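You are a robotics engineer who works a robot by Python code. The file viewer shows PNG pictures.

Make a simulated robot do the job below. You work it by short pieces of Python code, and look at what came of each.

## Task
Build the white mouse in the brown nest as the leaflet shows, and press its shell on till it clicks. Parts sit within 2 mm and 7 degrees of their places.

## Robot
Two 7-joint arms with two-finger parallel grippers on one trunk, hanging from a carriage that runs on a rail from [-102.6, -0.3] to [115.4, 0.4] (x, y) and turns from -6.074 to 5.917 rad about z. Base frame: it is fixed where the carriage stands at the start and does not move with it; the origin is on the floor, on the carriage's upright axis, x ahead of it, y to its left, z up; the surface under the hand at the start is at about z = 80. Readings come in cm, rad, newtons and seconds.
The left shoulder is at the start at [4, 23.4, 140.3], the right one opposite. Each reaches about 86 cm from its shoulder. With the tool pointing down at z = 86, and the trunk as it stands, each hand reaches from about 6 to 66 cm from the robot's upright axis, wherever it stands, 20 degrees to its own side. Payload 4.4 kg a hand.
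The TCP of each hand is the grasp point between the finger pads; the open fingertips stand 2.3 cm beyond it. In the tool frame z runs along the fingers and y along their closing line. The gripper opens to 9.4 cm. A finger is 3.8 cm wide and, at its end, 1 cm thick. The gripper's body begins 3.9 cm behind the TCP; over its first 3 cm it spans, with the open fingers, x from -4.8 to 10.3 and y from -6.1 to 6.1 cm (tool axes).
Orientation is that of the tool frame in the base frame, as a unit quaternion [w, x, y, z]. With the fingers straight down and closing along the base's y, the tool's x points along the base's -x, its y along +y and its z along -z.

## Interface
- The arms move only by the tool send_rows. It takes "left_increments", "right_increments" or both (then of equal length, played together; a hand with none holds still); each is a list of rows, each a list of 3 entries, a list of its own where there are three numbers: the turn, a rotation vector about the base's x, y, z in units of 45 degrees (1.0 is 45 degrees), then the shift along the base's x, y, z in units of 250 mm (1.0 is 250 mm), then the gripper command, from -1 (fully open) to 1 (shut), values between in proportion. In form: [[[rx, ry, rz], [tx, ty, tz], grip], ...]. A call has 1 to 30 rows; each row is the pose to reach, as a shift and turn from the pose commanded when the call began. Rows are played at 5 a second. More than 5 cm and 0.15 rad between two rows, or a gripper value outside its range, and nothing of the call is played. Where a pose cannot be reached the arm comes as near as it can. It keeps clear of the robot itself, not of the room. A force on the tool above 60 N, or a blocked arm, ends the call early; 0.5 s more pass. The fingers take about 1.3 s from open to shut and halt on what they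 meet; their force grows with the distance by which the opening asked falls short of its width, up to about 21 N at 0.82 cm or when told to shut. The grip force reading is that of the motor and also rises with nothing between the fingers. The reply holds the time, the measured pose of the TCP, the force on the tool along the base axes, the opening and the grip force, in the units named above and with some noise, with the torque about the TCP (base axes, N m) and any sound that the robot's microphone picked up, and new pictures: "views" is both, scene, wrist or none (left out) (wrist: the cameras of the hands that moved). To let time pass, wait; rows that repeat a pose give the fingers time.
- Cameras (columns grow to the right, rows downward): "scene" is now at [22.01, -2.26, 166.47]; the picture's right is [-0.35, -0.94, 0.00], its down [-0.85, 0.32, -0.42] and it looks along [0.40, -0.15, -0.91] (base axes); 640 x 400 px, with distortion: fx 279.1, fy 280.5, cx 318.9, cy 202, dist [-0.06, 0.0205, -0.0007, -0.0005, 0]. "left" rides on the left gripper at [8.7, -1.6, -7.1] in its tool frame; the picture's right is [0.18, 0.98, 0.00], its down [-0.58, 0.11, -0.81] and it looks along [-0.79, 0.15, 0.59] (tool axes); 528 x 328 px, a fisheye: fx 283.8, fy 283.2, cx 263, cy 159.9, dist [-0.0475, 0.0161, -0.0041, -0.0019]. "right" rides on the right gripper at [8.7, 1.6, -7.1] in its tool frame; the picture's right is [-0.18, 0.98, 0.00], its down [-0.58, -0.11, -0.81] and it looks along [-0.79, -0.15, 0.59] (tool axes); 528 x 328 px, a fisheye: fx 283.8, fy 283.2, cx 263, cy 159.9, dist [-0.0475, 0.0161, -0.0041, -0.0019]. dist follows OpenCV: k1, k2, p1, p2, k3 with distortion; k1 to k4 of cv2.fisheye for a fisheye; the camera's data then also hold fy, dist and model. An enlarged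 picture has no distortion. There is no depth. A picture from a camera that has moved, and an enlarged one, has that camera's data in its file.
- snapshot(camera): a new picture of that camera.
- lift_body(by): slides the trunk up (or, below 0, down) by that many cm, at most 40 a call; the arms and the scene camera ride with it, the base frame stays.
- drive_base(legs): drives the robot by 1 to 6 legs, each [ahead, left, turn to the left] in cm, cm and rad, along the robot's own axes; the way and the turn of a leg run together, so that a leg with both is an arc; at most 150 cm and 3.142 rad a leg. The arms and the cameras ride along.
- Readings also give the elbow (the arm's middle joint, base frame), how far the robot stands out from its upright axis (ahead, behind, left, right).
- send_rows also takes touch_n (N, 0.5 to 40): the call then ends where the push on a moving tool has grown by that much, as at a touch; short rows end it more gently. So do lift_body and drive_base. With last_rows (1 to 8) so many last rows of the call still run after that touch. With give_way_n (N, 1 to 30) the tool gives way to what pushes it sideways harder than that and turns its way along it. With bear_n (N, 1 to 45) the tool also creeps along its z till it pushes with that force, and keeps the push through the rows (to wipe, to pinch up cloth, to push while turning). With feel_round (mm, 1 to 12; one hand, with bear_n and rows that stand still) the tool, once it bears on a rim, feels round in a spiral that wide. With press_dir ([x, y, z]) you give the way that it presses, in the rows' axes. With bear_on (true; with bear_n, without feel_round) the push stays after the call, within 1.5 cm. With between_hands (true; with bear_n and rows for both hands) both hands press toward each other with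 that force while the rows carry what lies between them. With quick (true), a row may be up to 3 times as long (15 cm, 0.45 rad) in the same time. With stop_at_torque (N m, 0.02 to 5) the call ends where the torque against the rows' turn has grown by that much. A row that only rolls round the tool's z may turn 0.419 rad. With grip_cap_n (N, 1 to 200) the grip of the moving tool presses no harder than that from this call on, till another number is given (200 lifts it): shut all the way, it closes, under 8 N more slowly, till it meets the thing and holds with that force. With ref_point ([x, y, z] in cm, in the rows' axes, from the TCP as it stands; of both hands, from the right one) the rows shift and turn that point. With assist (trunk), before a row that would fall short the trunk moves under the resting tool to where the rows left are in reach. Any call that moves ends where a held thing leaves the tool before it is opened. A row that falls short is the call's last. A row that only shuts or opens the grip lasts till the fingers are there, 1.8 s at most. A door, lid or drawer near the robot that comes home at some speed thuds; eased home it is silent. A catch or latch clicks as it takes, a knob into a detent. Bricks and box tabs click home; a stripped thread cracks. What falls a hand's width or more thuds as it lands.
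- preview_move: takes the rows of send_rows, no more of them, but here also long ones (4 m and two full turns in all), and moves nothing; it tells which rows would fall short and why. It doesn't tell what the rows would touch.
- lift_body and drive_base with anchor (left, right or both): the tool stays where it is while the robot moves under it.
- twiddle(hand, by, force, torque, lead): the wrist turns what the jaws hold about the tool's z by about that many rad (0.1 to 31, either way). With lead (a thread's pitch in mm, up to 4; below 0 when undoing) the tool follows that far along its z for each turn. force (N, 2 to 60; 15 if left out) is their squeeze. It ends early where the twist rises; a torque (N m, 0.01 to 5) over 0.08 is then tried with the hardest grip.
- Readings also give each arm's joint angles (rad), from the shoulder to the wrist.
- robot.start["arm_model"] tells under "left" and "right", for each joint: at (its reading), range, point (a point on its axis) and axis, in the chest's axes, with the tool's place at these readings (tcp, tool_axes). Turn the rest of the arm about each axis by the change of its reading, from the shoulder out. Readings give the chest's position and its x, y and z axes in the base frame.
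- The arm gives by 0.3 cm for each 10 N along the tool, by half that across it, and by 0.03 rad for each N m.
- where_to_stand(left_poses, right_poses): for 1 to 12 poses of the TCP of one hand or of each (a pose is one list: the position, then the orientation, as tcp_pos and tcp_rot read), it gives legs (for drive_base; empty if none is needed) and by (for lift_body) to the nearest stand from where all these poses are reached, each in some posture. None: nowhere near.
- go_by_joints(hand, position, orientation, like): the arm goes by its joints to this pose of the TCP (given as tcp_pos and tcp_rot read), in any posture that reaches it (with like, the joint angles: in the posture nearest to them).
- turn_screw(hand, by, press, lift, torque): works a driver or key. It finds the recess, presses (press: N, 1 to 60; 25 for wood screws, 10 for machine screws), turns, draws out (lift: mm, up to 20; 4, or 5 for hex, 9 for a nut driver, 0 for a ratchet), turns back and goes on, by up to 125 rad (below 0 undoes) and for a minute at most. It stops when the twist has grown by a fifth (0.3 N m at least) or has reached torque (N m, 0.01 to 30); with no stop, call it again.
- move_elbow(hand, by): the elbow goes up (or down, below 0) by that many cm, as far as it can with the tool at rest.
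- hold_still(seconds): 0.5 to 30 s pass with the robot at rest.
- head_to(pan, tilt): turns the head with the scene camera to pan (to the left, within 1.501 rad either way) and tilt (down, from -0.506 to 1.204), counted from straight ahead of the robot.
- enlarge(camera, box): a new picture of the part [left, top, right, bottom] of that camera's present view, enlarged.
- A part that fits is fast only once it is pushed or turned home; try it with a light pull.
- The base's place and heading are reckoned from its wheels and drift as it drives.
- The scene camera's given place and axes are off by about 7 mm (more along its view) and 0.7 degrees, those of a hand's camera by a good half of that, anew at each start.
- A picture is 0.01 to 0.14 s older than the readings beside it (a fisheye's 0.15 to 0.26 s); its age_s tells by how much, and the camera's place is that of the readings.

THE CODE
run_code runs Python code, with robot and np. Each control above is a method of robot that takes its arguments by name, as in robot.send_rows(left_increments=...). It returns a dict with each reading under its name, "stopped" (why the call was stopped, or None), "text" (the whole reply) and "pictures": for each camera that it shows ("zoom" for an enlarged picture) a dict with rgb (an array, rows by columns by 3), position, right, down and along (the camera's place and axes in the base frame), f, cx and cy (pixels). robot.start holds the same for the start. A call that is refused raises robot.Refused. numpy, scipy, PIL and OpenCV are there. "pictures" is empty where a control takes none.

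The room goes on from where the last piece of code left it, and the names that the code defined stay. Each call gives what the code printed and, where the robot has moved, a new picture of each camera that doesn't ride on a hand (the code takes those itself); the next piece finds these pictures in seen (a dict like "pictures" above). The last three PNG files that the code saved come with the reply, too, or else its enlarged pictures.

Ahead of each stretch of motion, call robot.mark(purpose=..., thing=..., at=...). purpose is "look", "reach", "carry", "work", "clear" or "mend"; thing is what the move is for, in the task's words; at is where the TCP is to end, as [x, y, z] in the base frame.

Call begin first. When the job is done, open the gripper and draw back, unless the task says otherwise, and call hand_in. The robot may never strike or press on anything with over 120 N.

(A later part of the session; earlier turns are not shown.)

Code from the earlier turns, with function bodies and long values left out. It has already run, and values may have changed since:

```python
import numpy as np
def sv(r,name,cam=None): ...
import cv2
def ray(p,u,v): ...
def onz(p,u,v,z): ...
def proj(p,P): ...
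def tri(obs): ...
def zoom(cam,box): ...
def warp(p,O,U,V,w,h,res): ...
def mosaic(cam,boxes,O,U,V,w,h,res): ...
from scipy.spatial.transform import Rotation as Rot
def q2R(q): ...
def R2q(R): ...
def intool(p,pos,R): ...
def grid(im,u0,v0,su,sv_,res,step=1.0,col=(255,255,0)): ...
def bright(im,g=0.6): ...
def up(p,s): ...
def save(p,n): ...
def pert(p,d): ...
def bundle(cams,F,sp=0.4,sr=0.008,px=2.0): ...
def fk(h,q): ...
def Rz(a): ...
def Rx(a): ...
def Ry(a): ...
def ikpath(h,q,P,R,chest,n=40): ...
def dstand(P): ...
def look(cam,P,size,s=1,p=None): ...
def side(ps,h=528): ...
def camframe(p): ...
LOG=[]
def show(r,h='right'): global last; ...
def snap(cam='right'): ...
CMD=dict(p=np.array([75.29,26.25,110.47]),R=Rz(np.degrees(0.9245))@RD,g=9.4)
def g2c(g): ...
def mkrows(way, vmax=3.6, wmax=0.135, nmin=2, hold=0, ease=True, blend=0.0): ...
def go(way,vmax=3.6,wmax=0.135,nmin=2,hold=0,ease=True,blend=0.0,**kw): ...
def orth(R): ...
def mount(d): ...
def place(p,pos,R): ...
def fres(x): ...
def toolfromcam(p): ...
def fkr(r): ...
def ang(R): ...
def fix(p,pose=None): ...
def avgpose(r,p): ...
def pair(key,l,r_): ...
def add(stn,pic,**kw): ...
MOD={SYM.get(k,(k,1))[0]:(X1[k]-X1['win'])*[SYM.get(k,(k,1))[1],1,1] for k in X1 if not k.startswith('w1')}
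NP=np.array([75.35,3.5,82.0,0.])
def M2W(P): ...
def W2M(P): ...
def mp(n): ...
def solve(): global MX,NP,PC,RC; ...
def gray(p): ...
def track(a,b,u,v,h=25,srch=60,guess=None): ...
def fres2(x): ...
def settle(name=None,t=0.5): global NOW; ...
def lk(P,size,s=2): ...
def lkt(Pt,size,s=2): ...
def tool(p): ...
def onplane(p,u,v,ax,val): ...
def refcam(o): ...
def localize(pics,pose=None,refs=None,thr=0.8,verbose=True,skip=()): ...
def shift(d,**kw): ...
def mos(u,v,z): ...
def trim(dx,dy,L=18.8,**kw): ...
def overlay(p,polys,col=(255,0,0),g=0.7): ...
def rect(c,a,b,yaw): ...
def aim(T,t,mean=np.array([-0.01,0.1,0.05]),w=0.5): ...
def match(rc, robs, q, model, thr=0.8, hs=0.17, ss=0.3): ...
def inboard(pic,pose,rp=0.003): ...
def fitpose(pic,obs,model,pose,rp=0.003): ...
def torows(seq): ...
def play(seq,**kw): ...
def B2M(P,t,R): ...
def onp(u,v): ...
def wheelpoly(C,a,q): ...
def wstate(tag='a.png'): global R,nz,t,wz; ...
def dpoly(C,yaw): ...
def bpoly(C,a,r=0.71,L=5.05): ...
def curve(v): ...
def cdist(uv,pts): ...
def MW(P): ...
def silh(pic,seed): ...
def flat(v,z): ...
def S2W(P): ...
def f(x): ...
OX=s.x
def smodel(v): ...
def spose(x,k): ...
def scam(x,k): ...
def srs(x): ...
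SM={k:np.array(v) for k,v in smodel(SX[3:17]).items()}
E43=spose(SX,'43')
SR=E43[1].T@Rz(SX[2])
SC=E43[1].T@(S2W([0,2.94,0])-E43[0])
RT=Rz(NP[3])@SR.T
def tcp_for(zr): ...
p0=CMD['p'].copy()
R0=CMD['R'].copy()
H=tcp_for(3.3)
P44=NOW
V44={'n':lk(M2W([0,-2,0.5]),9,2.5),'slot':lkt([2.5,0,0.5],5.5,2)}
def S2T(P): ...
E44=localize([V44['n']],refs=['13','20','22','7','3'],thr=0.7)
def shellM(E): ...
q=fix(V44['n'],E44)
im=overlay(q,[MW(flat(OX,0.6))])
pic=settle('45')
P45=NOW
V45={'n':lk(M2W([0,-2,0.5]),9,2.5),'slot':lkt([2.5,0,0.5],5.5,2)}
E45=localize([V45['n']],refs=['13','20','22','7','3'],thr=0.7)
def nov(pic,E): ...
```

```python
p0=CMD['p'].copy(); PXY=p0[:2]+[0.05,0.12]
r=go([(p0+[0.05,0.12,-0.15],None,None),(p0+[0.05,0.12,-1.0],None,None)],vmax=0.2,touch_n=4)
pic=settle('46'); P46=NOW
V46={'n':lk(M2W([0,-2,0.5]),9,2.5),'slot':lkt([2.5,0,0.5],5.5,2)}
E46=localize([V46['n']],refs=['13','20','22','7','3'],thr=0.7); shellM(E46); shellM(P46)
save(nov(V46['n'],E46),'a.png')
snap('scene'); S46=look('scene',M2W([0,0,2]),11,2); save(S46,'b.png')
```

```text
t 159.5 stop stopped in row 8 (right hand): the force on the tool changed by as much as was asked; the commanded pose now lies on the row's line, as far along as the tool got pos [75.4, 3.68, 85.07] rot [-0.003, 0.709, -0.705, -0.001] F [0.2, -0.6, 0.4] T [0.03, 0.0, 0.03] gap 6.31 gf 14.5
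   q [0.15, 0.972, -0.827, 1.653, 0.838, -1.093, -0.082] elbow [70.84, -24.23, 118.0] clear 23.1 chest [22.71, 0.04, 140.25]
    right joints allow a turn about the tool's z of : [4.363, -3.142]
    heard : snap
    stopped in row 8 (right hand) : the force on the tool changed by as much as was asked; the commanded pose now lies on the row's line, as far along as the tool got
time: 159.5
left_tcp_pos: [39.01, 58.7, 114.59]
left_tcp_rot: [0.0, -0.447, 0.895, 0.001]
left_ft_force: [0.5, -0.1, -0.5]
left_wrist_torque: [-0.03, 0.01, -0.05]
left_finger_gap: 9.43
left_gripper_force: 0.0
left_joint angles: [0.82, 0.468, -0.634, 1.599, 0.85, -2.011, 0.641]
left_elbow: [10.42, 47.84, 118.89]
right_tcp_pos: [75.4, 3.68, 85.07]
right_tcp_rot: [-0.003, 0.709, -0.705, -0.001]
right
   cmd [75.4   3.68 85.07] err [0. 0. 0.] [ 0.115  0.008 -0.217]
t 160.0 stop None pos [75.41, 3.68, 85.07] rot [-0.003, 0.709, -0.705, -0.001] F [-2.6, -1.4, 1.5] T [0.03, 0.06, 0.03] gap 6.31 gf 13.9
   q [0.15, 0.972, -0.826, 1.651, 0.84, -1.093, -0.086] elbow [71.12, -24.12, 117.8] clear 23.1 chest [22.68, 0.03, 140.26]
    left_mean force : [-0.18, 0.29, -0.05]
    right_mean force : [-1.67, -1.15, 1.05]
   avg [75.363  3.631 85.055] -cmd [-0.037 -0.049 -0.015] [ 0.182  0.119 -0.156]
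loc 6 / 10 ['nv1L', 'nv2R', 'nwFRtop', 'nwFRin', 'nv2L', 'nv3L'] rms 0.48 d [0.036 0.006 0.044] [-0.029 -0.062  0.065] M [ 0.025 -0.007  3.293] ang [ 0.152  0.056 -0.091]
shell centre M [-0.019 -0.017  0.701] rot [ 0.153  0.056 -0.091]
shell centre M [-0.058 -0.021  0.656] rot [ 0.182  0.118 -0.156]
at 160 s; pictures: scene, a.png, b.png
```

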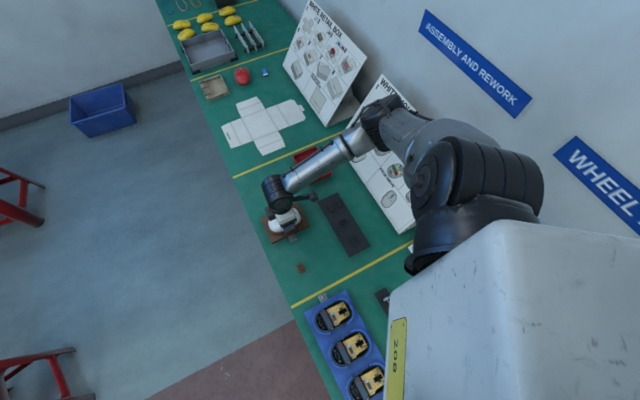

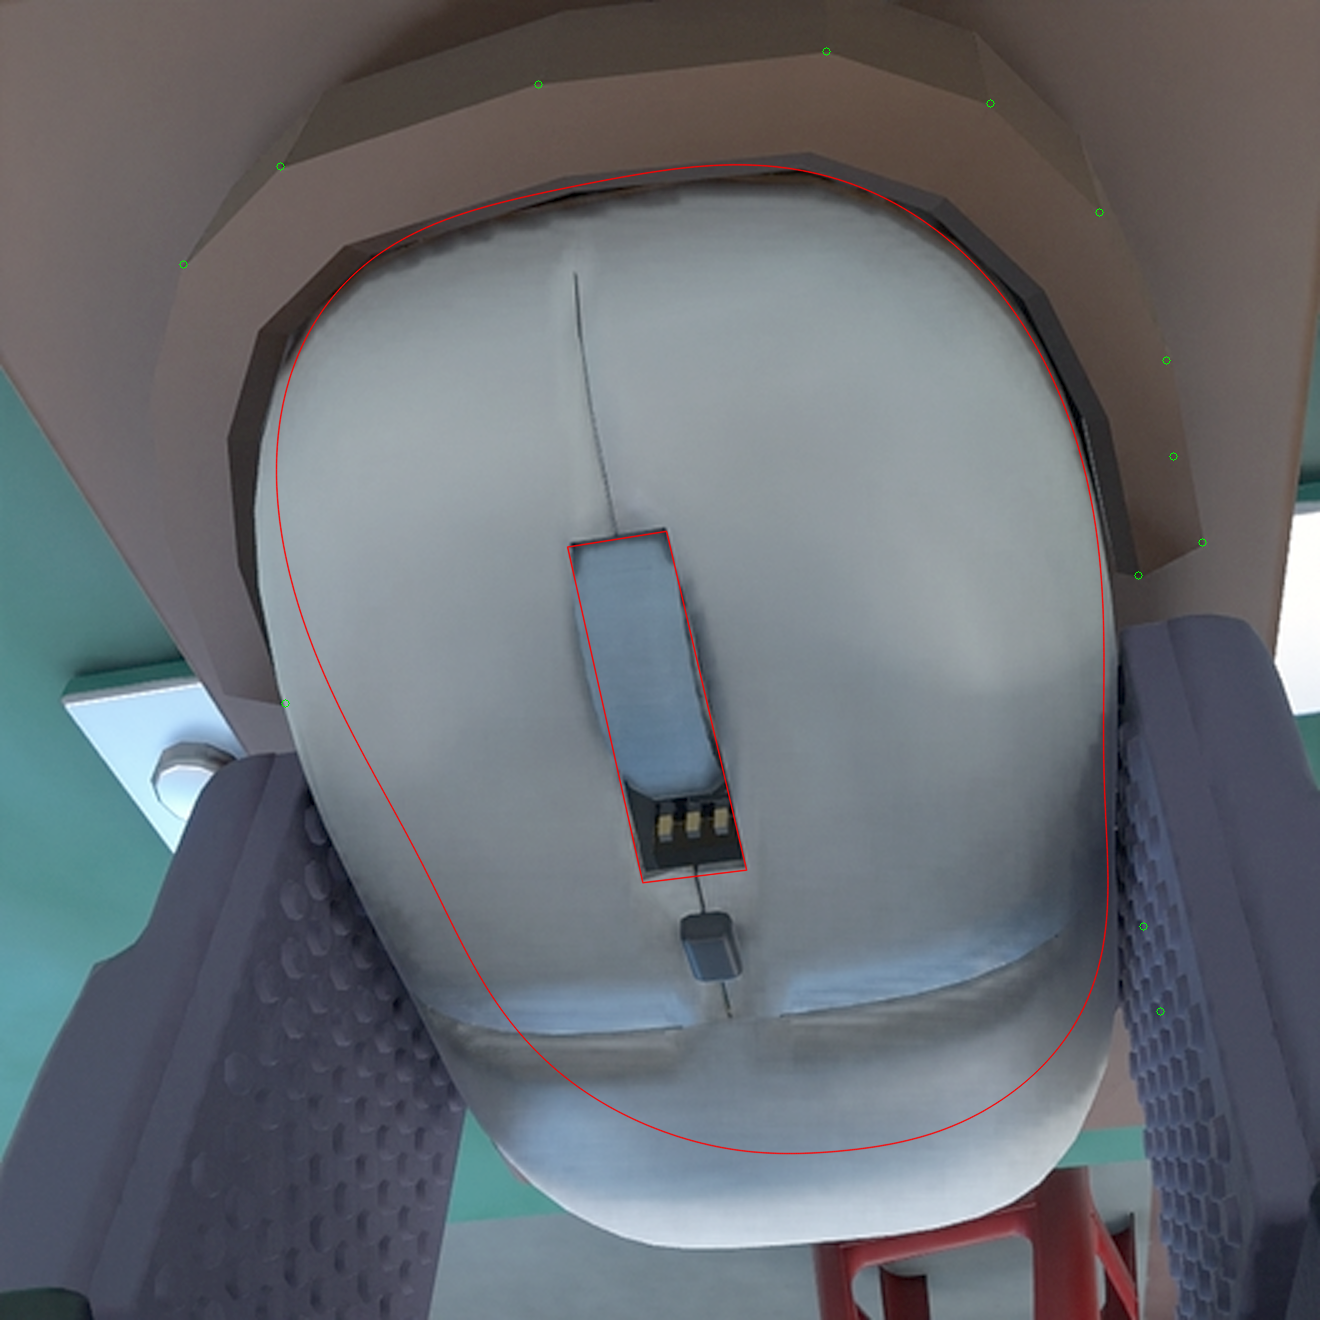

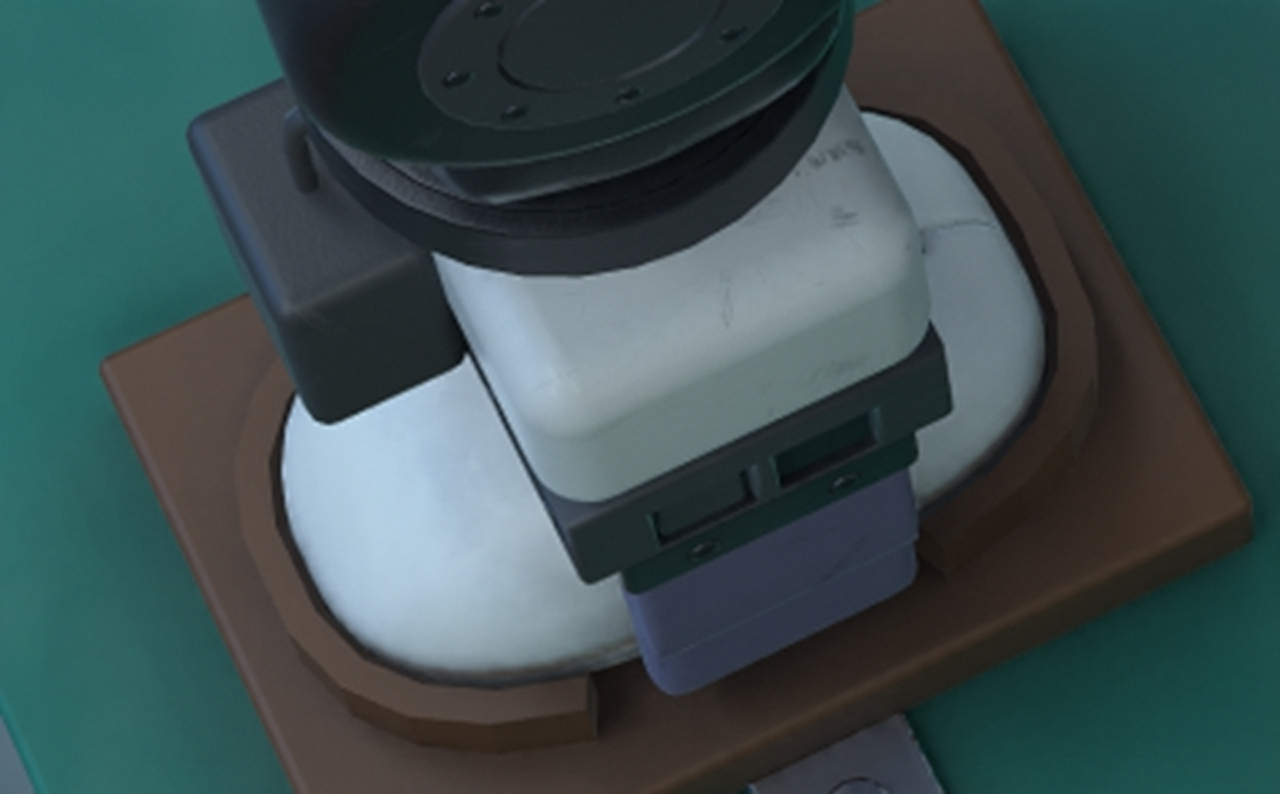

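```python
robot.mark(purpose='work',thing='white shell',at=list(tcp_for(0.52)))
r=shift([0,0,-0.7],vmax=0.14,ease=False,touch_n=17,grip_cap_n=21)
pic=settle('47'); P47=NOW
V47={'n':lk(M2W([0,-2,0.5]),9,2.5),'slot':lkt([2.5,0,0.5],5.5,2)}
E47=localize([V47['n']],refs=['13','20','22','7','3'],thr=0.7); shellM(E47); shellM(P47)
save(nov(V47['n'],E47),'a.png')
snap('scene'); S47=look('scene',M2W([0,0,2]),11,2); save(S47,'b.png')
```

```text
t 162.1 stop stopped in row 6 (right hand): the force on the tool changed by as much as was asked; the commanded pose now lies on the row's line, as far along as the tool got pos [75.39, 3.63, 85.02] rot [-0.004, 0.71, -0.705, -0.004] F [-2.5, -2.3, 1.5] T [0.01, 0.04, 0.05] gap 6.31 gf 20.5
   q [0.148, 0.972, -0.826, 1.649, 0.841, -1.087, -0.089] elbow [70.75, -24.23, 118.22] clear 23.2 chest [22.7, 0.02, 140.24]
    right joints allow a turn about the tool's z of : [4.363, -3.142]
    stopped in row 6 (right hand) : the force on the tool changed by as much as was asked; the commanded pose now lies on the row's line, as far along as the tool got
time: 162.1
left_tcp_pos: [39.0, 58.69, 114.6]
left_tcp_rot: [0.0, -0.447, 0.895, 0.001]
left_ft_force: [-0.2, 0.8, -0.6]
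left_wrist_torque: [0.04, -0.03, -0.01]
left_finger_gap: 9.43
left_gripper_force: 0.2
left_joint angles: [0.82, 0.468, -0.634, 1.6, 0.852, -2.011, 0.641]
left_elbow: [10.42, 47.84, 118.89]
right_tcp_pos: [75.39, 3.63, 85.02]
right_tcp_rot: [-0.004, 0.71, -0.705, -0.004]
right_f
   cmd [75.39  3.63 85.02] err [0. 0. 0.] [ 0.438  0.172 -0.136]
t 162.6 stop None pos [75.38, 3.65, 85.07] rot [-0.001, 0.71, -0.704, 0.0] F [-1.4, -1.9, 2.9] T [0.09, 0.05, -0.02] gap 6.31 gf 20.7
   q [0.154, 0.97, -0.827, 1.649, 0.838, -1.101, -0.086] elbow [70.65, -24.24, 117.79] clear 23.0 chest [22.7, 0.02, 140.26]
    left_mean force : [0.11, 0.14, 0.44]
    right_mean force : [-1.61, -2.35, 2.33]
   avg [75.415  3.614 85.052] -cmd [ 0.025 -0.016  0.032] [-0.187  0.098 -0.055]
loc 6 / 8 ['nv1L', 'nv2R', 'nwFRtop', 'nwFRin', 'nv2L', 'nv3L'] rms 0.38 d [-0.019  0.035 -0.035] [ 0.016 -0.01   0.045] M [0.022 0.006 3.21 ] ang [-0.171  0.089 -0.01 ]
shell centre M [-0.024 -0.018  0.618] rot [-0.171  0.089 -0.01 ]
shell centre M [-0.005 -0.055  0.653] rot [-0.187  0.099 -0.055]
at 163 s; pictures: scene, a.png, b.png
```

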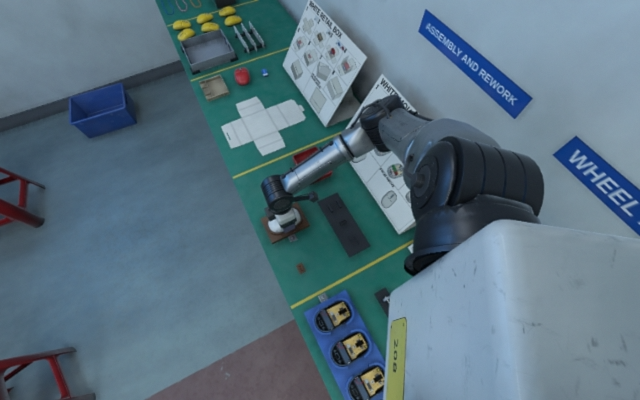

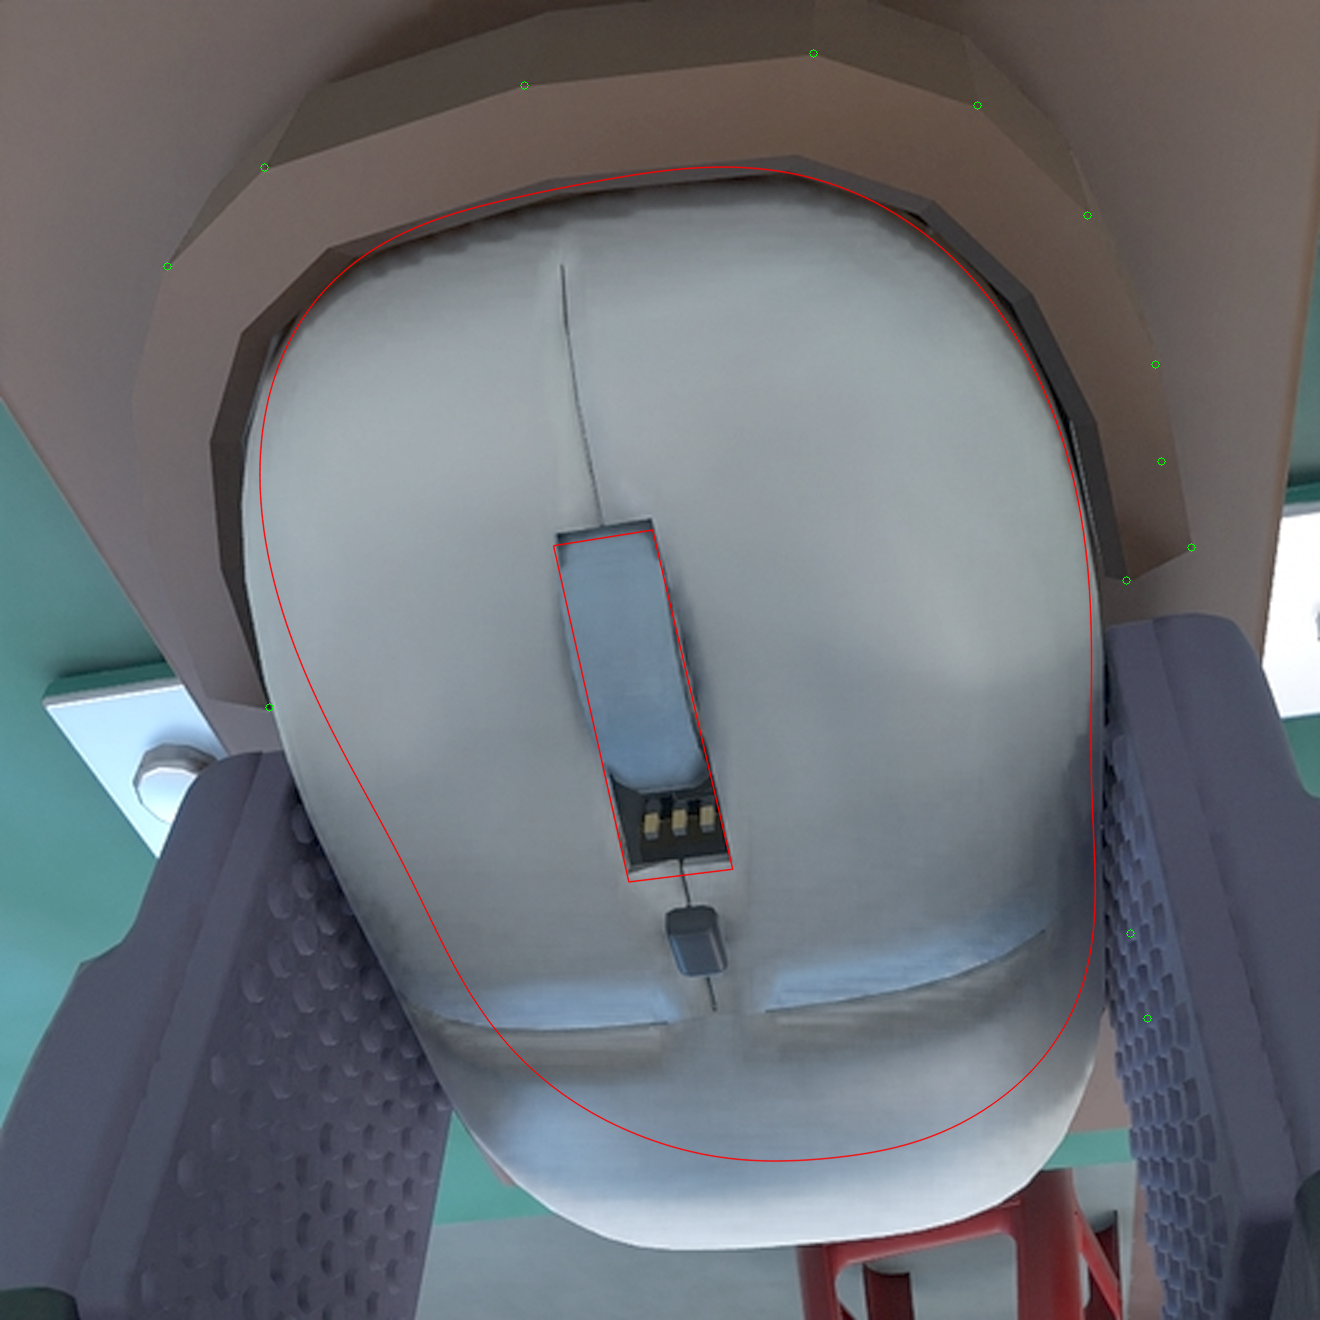

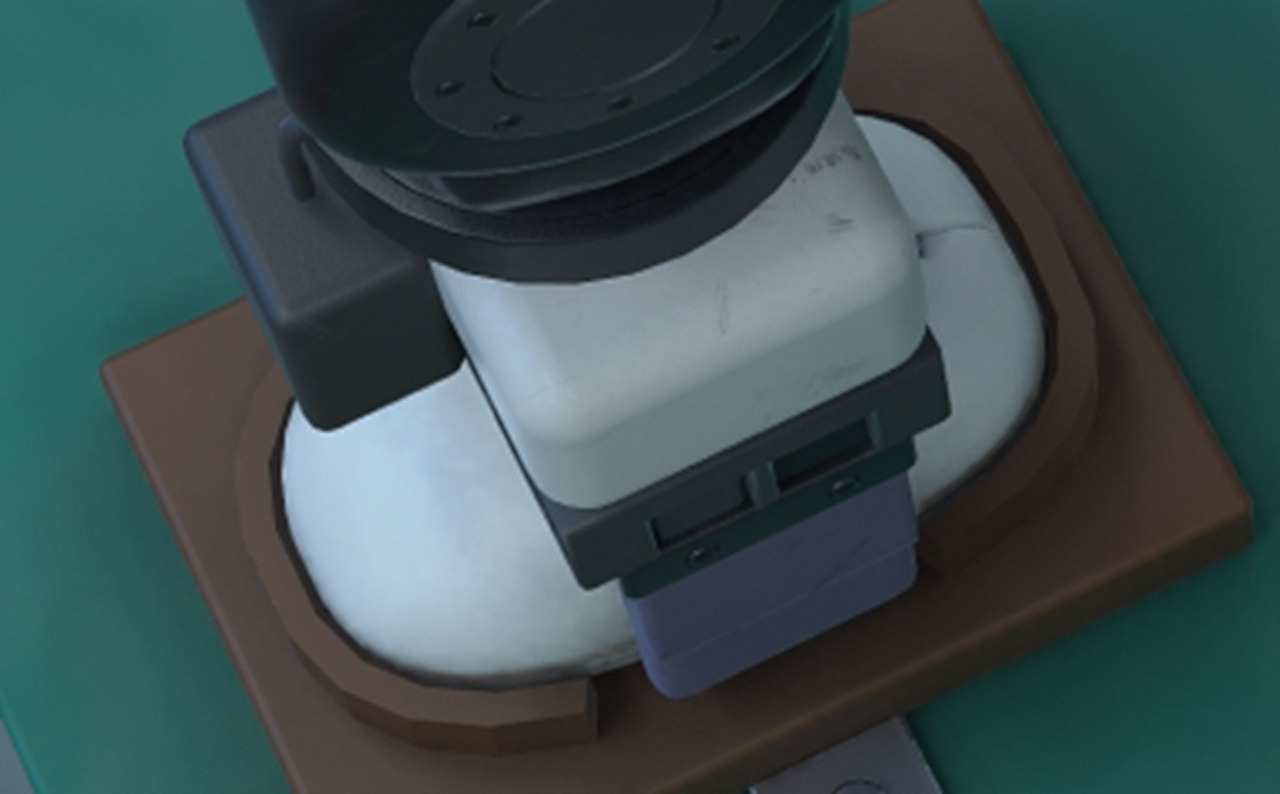

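```python
def shellfit(pic,E,ref=None):
    ref=ref or V44['slot']; ob={}
    for k in SM:
        u=proj(tool(ref),S2T(SM[k]))[0]; g=proj(tool(pic),S2T(SM[k]))[0]
        if min(u)<14 or k[0]=='O': continue
        (a,b),sc=track(ref,pic,*u,h=12,srch=18 if k!='N' else 6,guess=g); ob[k]=(a+u[0]-round(u[0]),b+u[1]-round(u[1]),sc)
    return ob
print(shellfit(V46['slot'],E46)); print(shellfit(V47['slot'],E47))
save(bright(V46['slot']['rgb'],0.7),'a.png'); save(bright(V47['slot']['rgb'],0.7),'b.png')
z=look('scene',M2W([-3,2.3,0.6]),3,2); print(z['rgb'].shape)
save(np.vstack([cv2.resize(bright(s['rgb'][560:740,380:720],0.7),None,fx=3.5,fy=3.5,interpolation=cv2.INTER_CUBIC) for s in (S46,S47)]),'c.png')
print([ (r['time'],r['heard']) for r in LOG if 'heard' in r])
```

```text
{'F-': (np.float64(449.5227870237551), np.float64(321.59369870426656), 0.97), 'F+': (np.float64(560.4631642591032), np.float64(303.8146052399751), 0.99), 'R-': (np.float64(533.6613093977548), np.float64(702.5779116219858), 0.98), 'R+': (np.float64(651.0848534447489), np.float64(688.2685205452185), 0.98), 'C': (np.float64(633.4844234723528), np.float64(856.5516861173305), 0.91), 'I-': (np.float64(578.1836262075094), np.float64(869.3803353218527), 0.99), 'I+': (np.float64(688.7516421635235), np.float64(857.6774221288113), 0.97), 'N': (np.float64(460.4723737170565), np.float64(18.049660871109154), 0.94)}
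{'F-': (np.float64(448.5227870237551), np.float64(313.59369870426656), 0.96), 'F+': (np.float64(560.4631642591032), np.float64(294.8146052399751), 0.99), 'R-': (np.float64(532.6613093977548), np.float64(696.5779116219858), 0.99), 'R+': (np.float64(650.0848534447489), np.float64(682.2685205452185), 0.99), 'C': (np.float64(632.4844234723528), np.float64(851.5516861173305), 0.82), 'I-': (np.float64(577.1836262075094), np.float64(865.3803353218527), 0.97), 'I+': (np.float64(687.7516421635235), np.float64(852.6774221288113), 0.94), 'N': (np.float64(461.4723737170565), np.float64(15.049660871109154), 0.83)}
(794, 1280, 3)
[(141.0, 'snap'), (159.5, 'snap')]
at 163 s; pictures: a.png, b.png, c.png
```

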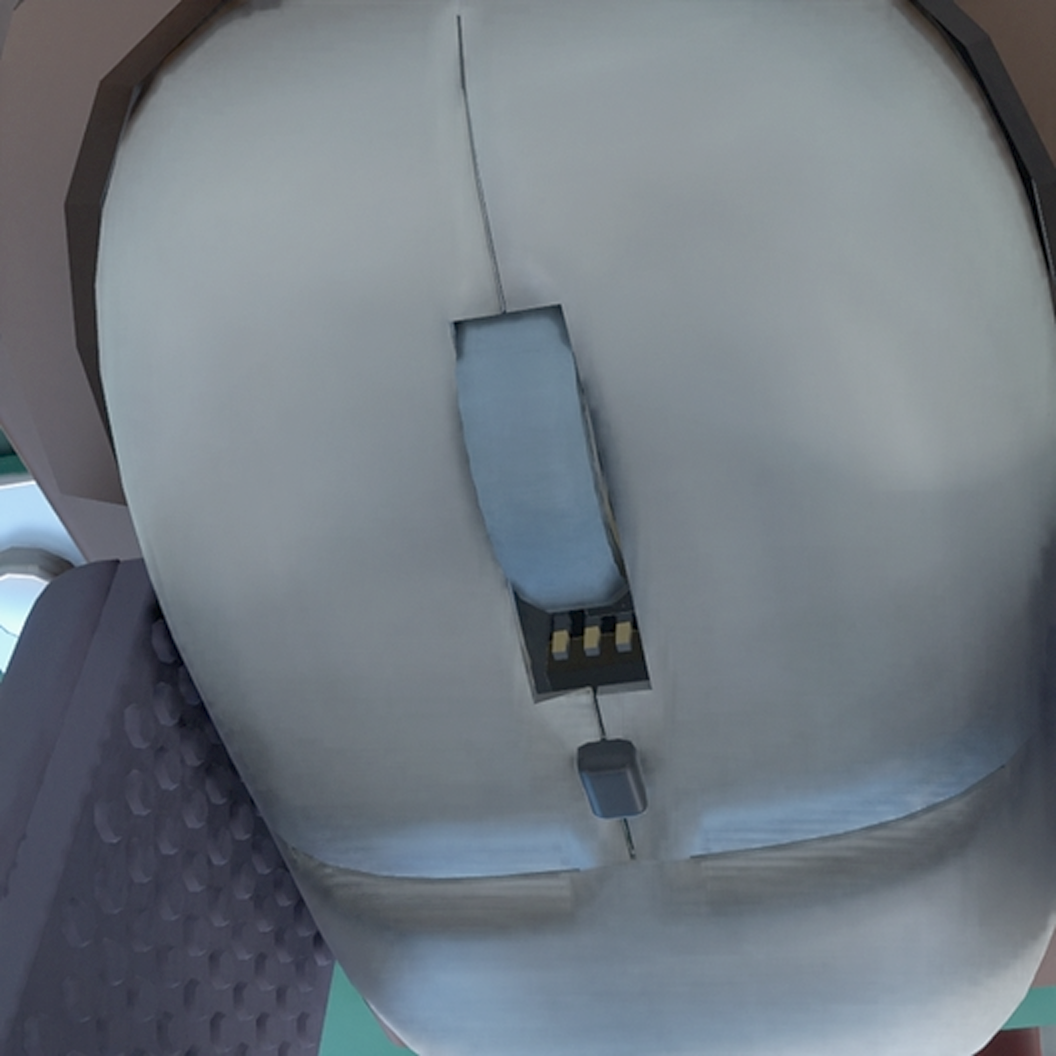

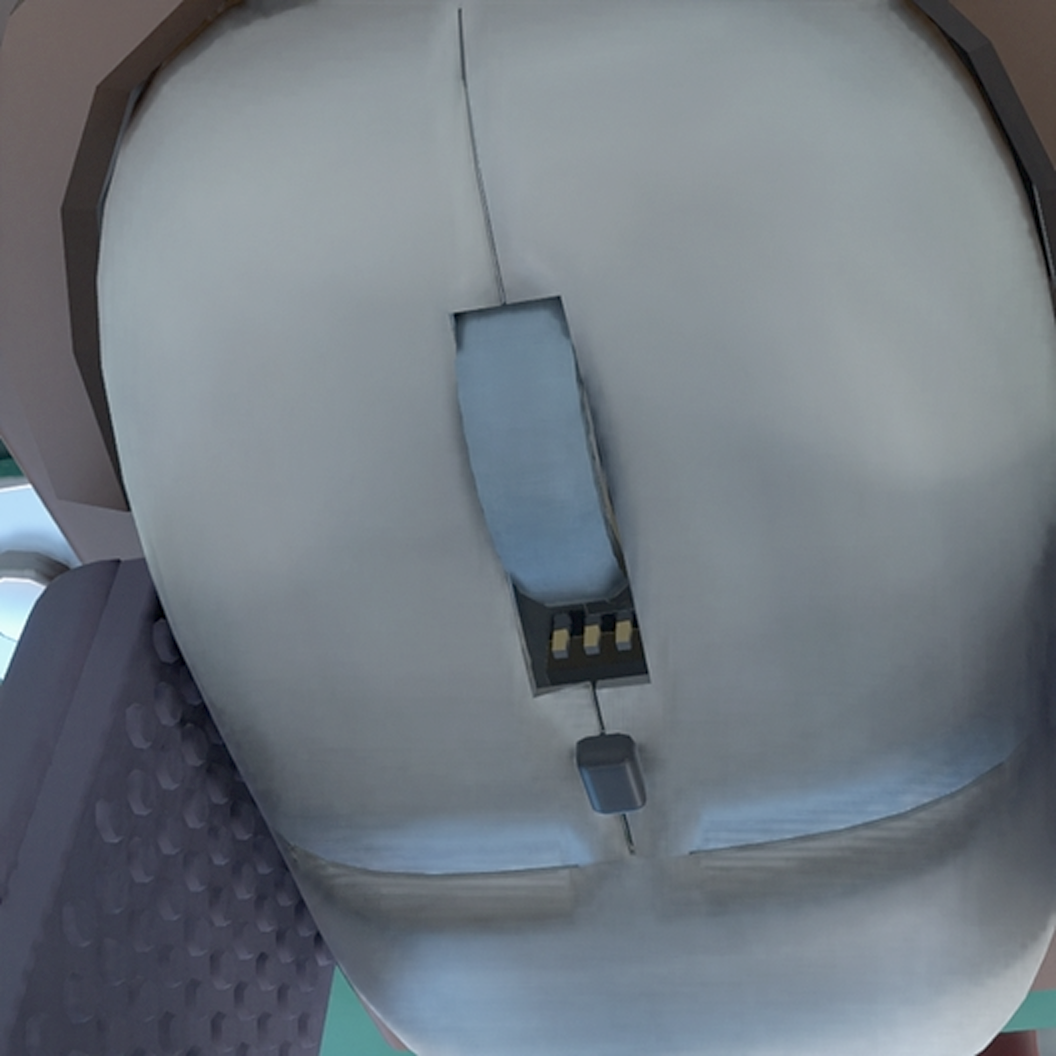

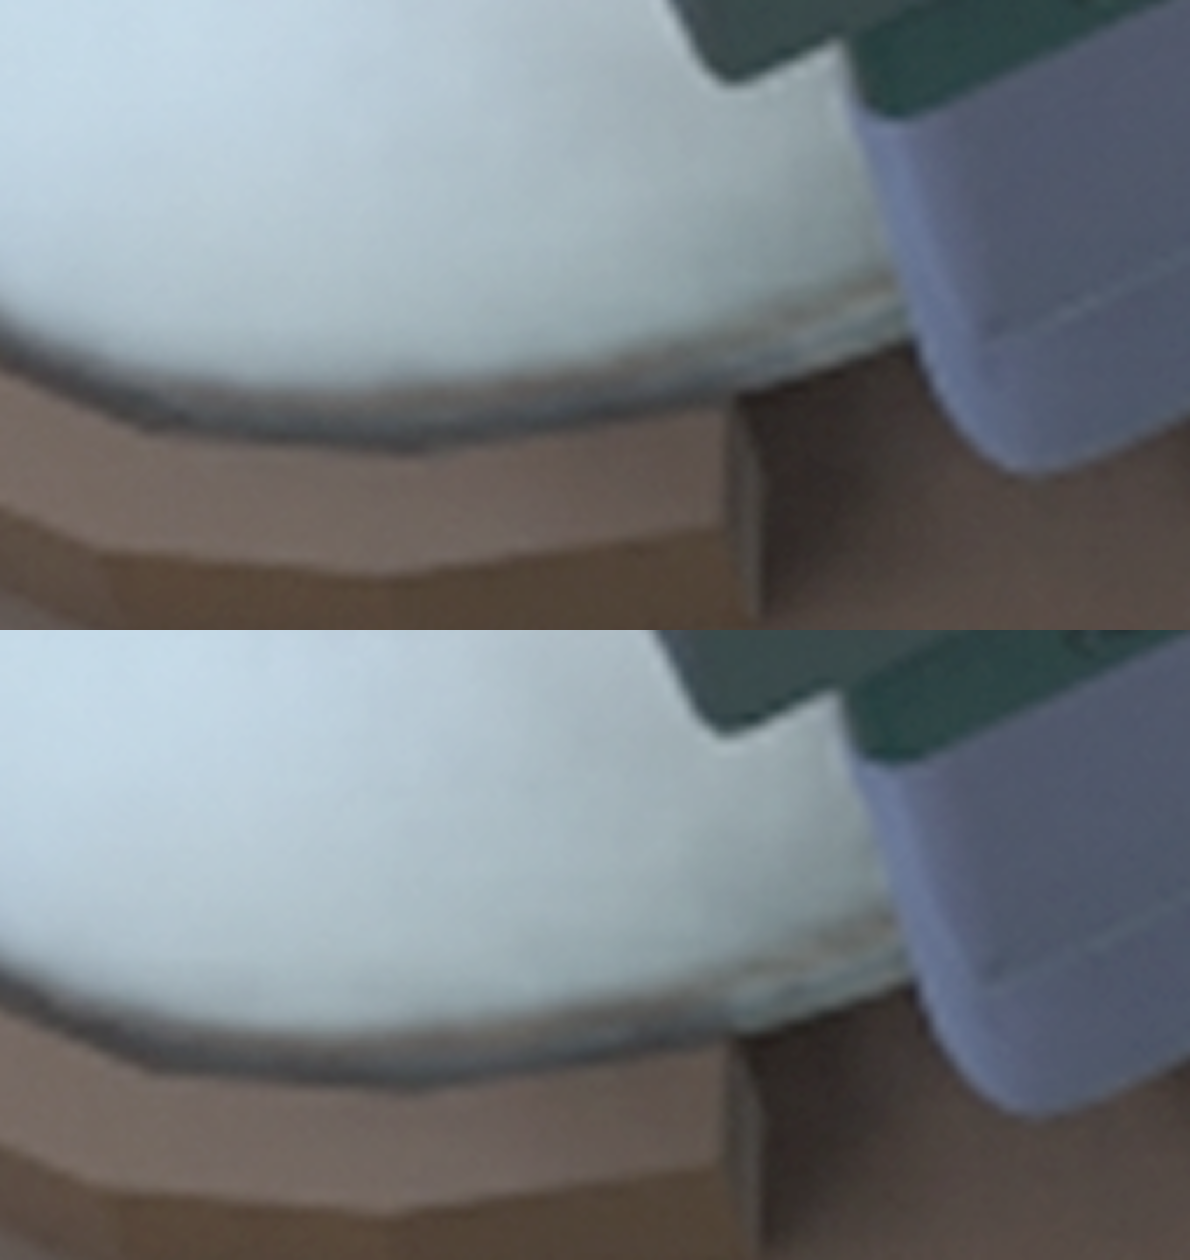

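```python
PS=CMD['p'].copy()
robot.mark(purpose='work',thing='white shell',at=list(PS+[0,0,0.45]))
r=shift([0.02,0.04,0.45],vmax=0.15,ease=False,touch_n=7)
pic=settle('48',t=0.8); P48=NOW
V48={'n':lk(M2W([0,-2,0.5]),9,2.5),'slot':lkt([2.5,0,0.5],5.5,2)}
E48=localize([V48['n']],refs=['13','20','22','7','3'],thr=0.7); shellM(E48); shellM(P48)
print(shellfit(V48['slot'],E48)); print('chip',track(V47['slot'],V48['slot'],592,645,h=20,srch=60))
save(nov(V48['n'],E48),'a.png'); save(bright(V48['slot']['rgb'],0.7),'c.png')
snap('scene'); S48=look('scene',M2W([0,0,2]),11,2); save(S48,'b.png')
```

```text
t 163.8 stop None pos [75.47, 3.65, 85.21] rot [0.001, 0.711, -0.704, 0.002] F [-0.6, -3.2, -1.1] T [-0.1, 0.03, 0.07] gap 6.31 gf 20.6
   q [0.159, 0.972, -0.829, 1.655, 0.838, -1.114, -0.082] elbow [70.84, -23.83, 117.92] clear 23.4 chest [22.69, -0.0, 140.26]
    right joints allow a turn about the tool's z of : [4.363, -3.142]
   cmd [75.41  3.67 85.47] err [ 0.06 -0.02 -0.26] [-0.453  0.086  0.025]
t 164.6 stop None pos [75.5, 3.7, 85.45] rot [0.0, 0.71, -0.704, 0.001] F [-0.6, -2.0, -0.6] T [-0.09, -0.01, 0.0] gap 6.31 gf 20.9
   q [0.155, 0.974, -0.827, 1.658, 0.838, -1.11, -0.082] elbow [71.14, -24.15, 118.24] clear 23.3 chest [22.7, 0.02, 140.26]
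    left_mean force : [0.26, 0.17, -0.21]
    right_mean force : [-0.83, -2.32, -0.51]
   avg [75.407  3.649 85.377] -cmd [-0.003 -0.021 -0.093] [-0.337  0.035 -0.035]
loc 6 / 9 ['nv1L', 'nv2R', 'nwFRtop', 'nwFRin', 'nv2L', 'nv3L'] rms 0.42 d [0.042 0.052 0.045] [-0.027 -0.071  0.083] M [0.076 0.057 3.615] ang [-0.364 -0.036  0.048]
shell centre M [0.036 0.023 1.023] rot [-0.364 -0.035  0.048]
shell centre M [-0.01  -0.027  0.978] rot [-0.337  0.036 -0.035]
{'F-': (np.float64(448.5227870237551), np.float64(313.59369870426656), 0.97), 'F+': (np.float64(560.4631642591032), np.float64(294.8146052399751), 0.99), 'R-': (np.float64(532.6613093977548), np.float64(696.5779116219858), 0.99), 'R+': (np.float64(650.0848534447489), np.float64(682.2685205452185), 0.99), 'C': (np.float64(632.4844234723528), np.float64(851.5516861173305), 0.82), 'I-': (np.float64(577.1836262075094), np.float64(865.3803353218527), 0.97), 'I+': (np.float64(687.7516421635235), np.float64(852.6774221288113), 0.94), 'N': (np.float64(461.4723737170565), np.float64(15.049660871109154), 0.84)}
chip ((592, 645), 1.0)
at 165 s; pictures: scene, a.png, c.png, b.png
```

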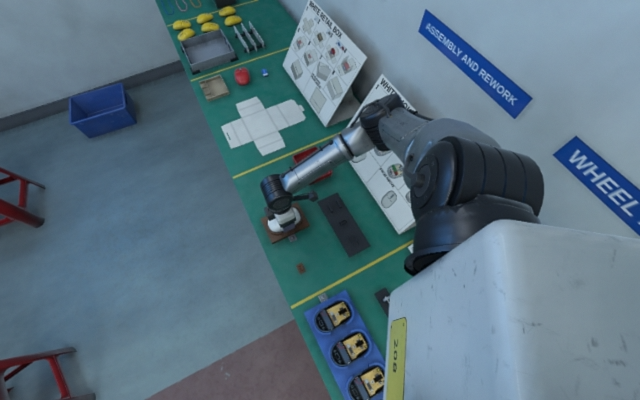

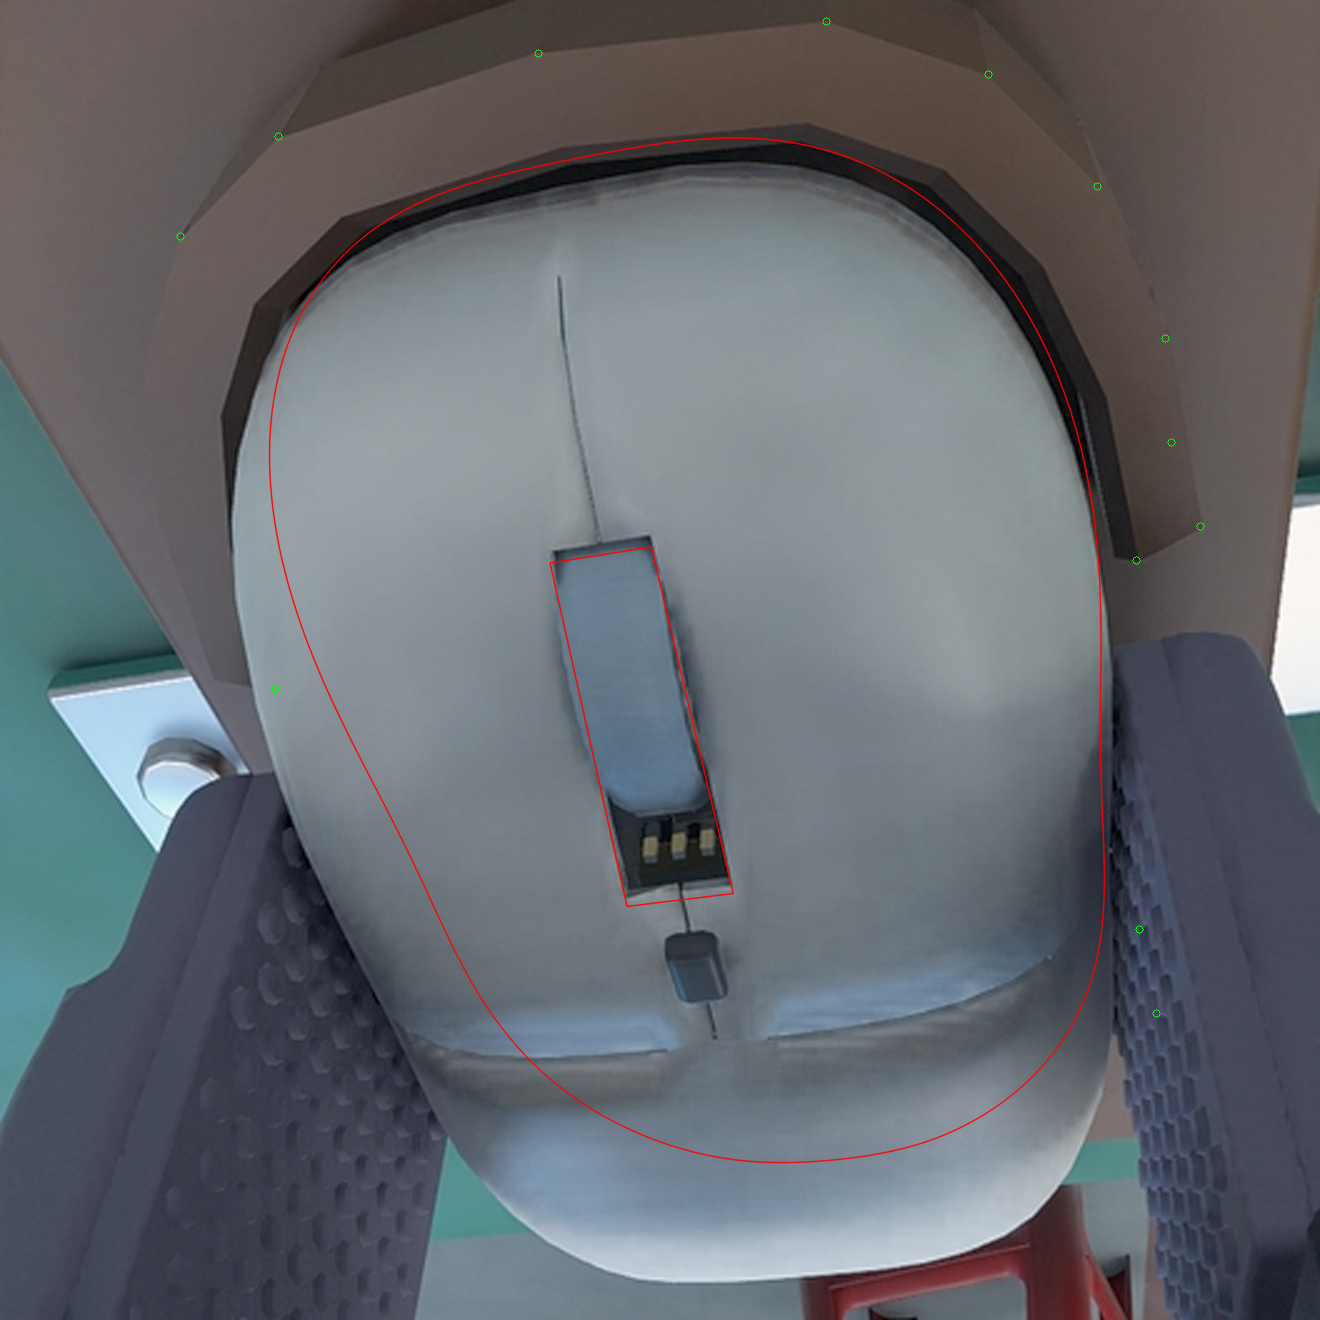

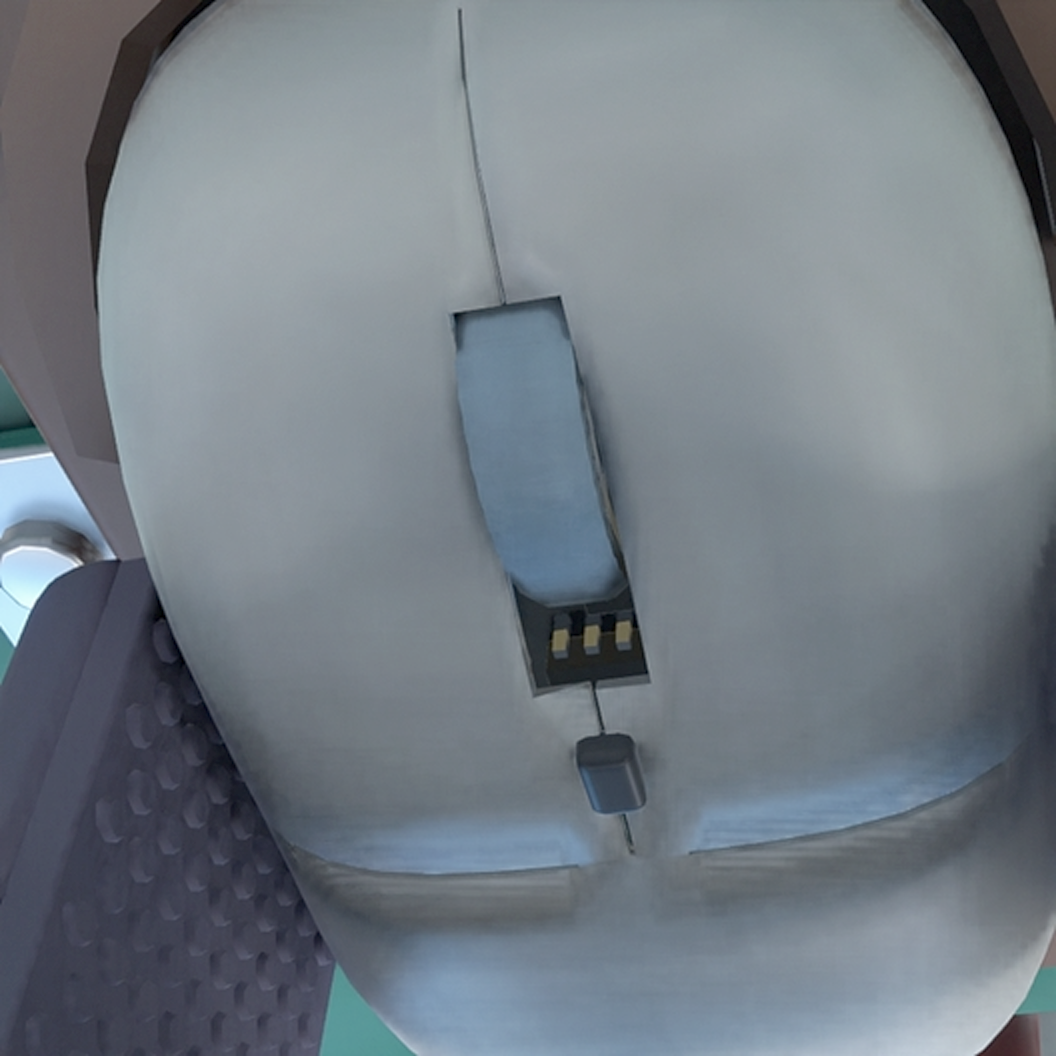

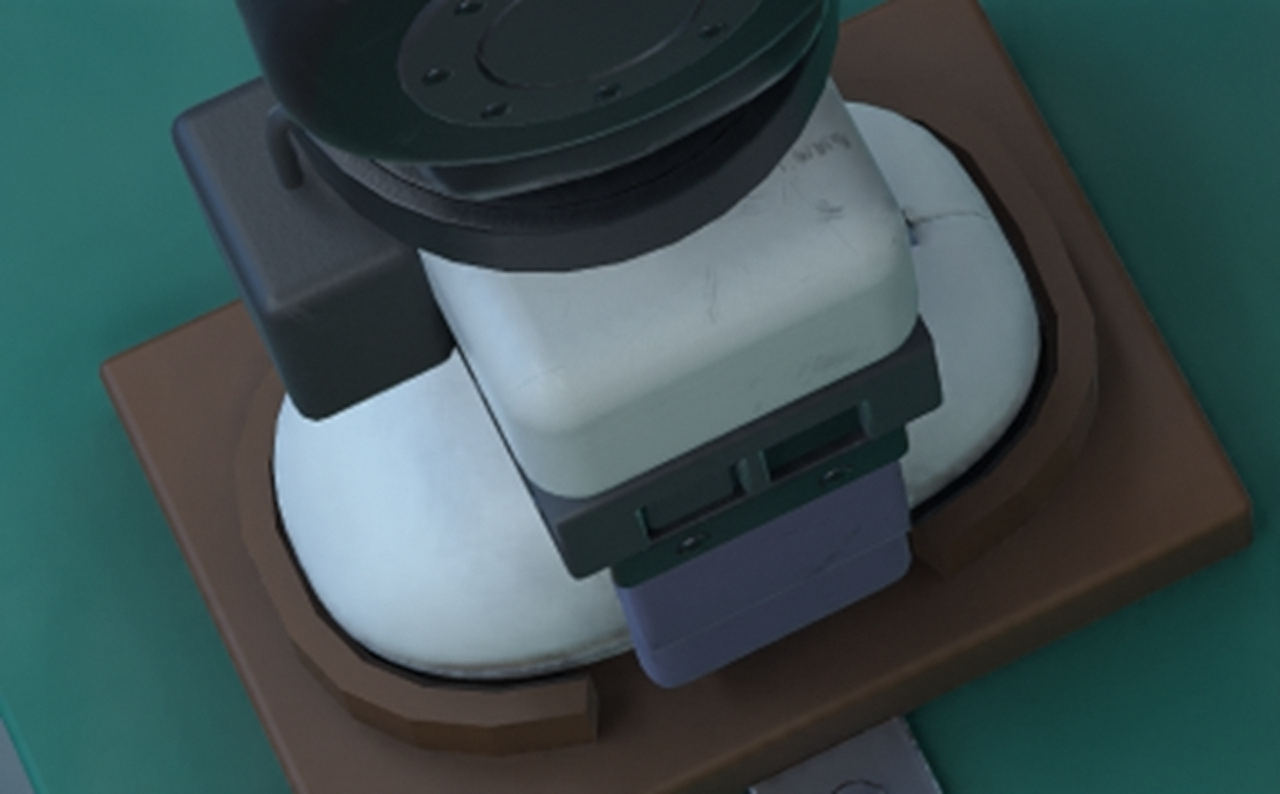

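```python
robot.mark(purpose='carry',thing='white mouse',at=list(PS))
r=shift([-0.03,-0.08,-0.55],vmax=0.18,ease=False,touch_n=6)
pic=settle('49'); P49=NOW
V49={'n':lk(M2W([0,-2,0.5]),9,2.5)}
E49=localize([V49['n']],refs=['13','20','22','7','3'],thr=0.7); shellM(E49); shellM(P49)
save(nov(V49['n'],E49),'a.png')
```

```text
t 165.7 stop stopped in row 3 (right hand): the force on the tool changed by as much as was asked; the commanded pose now lies on the row's line, as far along as the tool got pos [75.47, 3.69, 85.27] rot [0.0, 0.71, -0.704, 0.001] F [-1.1, -1.8, 0.1] T [-0.05, 0.0, -0.03] gap 6.31 gf 20.2
   q [0.155, 0.974, -0.827, 1.656, 0.838, -1.108, -0.082] elbow [71.05, -24.05, 117.82] clear 23.2 chest [22.69, 0.02, 140.25]
    right joints allow a turn about the tool's z of : [4.363, -3.142]
    stopped in row 3 (right hand) : the force on the tool changed by as much as was asked; the commanded pose now lies on the row's line, as far along as the tool got
time: 165.7
left_tcp_pos: [38.93, 58.57, 114.57]
left_tcp_rot: [0.0, -0.447, 0.895, 0.001]
left_ft_force: [-0.9, 0.1, -1.3]
left_wrist_torque: [0.0, 0.02, -0.01]
left_finger_gap: 9.43
left_gripper_force: 0.1
left_joint angles: [0.82, 0.468, -0.634, 1.6, 0.85, -2.011, 0.641]
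left_elbow: [10.42, 47.84, 118.89]
right_tcp_pos: [75.47, 3.69, 85.27]
right_tcp_rot: [0.0, 0.71, -0.704, 0.001]
right_ft_for
   cmd [75.47  3.69 85.27] err [0. 0. 0.] [-0.291  0.087 -0.056]
t 166.2 stop None pos [75.47, 3.69, 85.27] rot [0.0, 0.71, -0.704, 0.001] F [-1.1, -2.5, 0.2] T [-0.05, 0.01, -0.02] gap 6.31 gf 20.8
   q [0.155, 0.972, -0.827, 1.656, 0.838, -1.11, -0.082] elbow [71.05, -24.05, 117.82] clear 23.2 chest [22.69, 0.02, 140.26]
    left_mean force : [0.17, -0.09, -0.22]
    right_mean force : [-1.2, -2.48, 0.18]
   avg [75.385  3.682 85.289] -cmd [-0.085 -0.008  0.019] [-0.363  0.079 -0.082]
loc 5 / 9 ['nv1L', 'nv2R', 'nwFRtop', 'nwFRin', 'nv2L'] rms 0.35 d [0.046 0.003 0.03 ] [-0.012 -0.03   0.044] M [0.058 0.042 3.512] ang [-0.374  0.048 -0.038]
shell centre M [0.014 0.008 0.92 ] rot [-0.374  0.049 -0.038]
shell centre M [-0.034  0.005  0.89 ] rot [-0.362  0.08  -0.082]
at 166 s; pictures: scene, a.png
```

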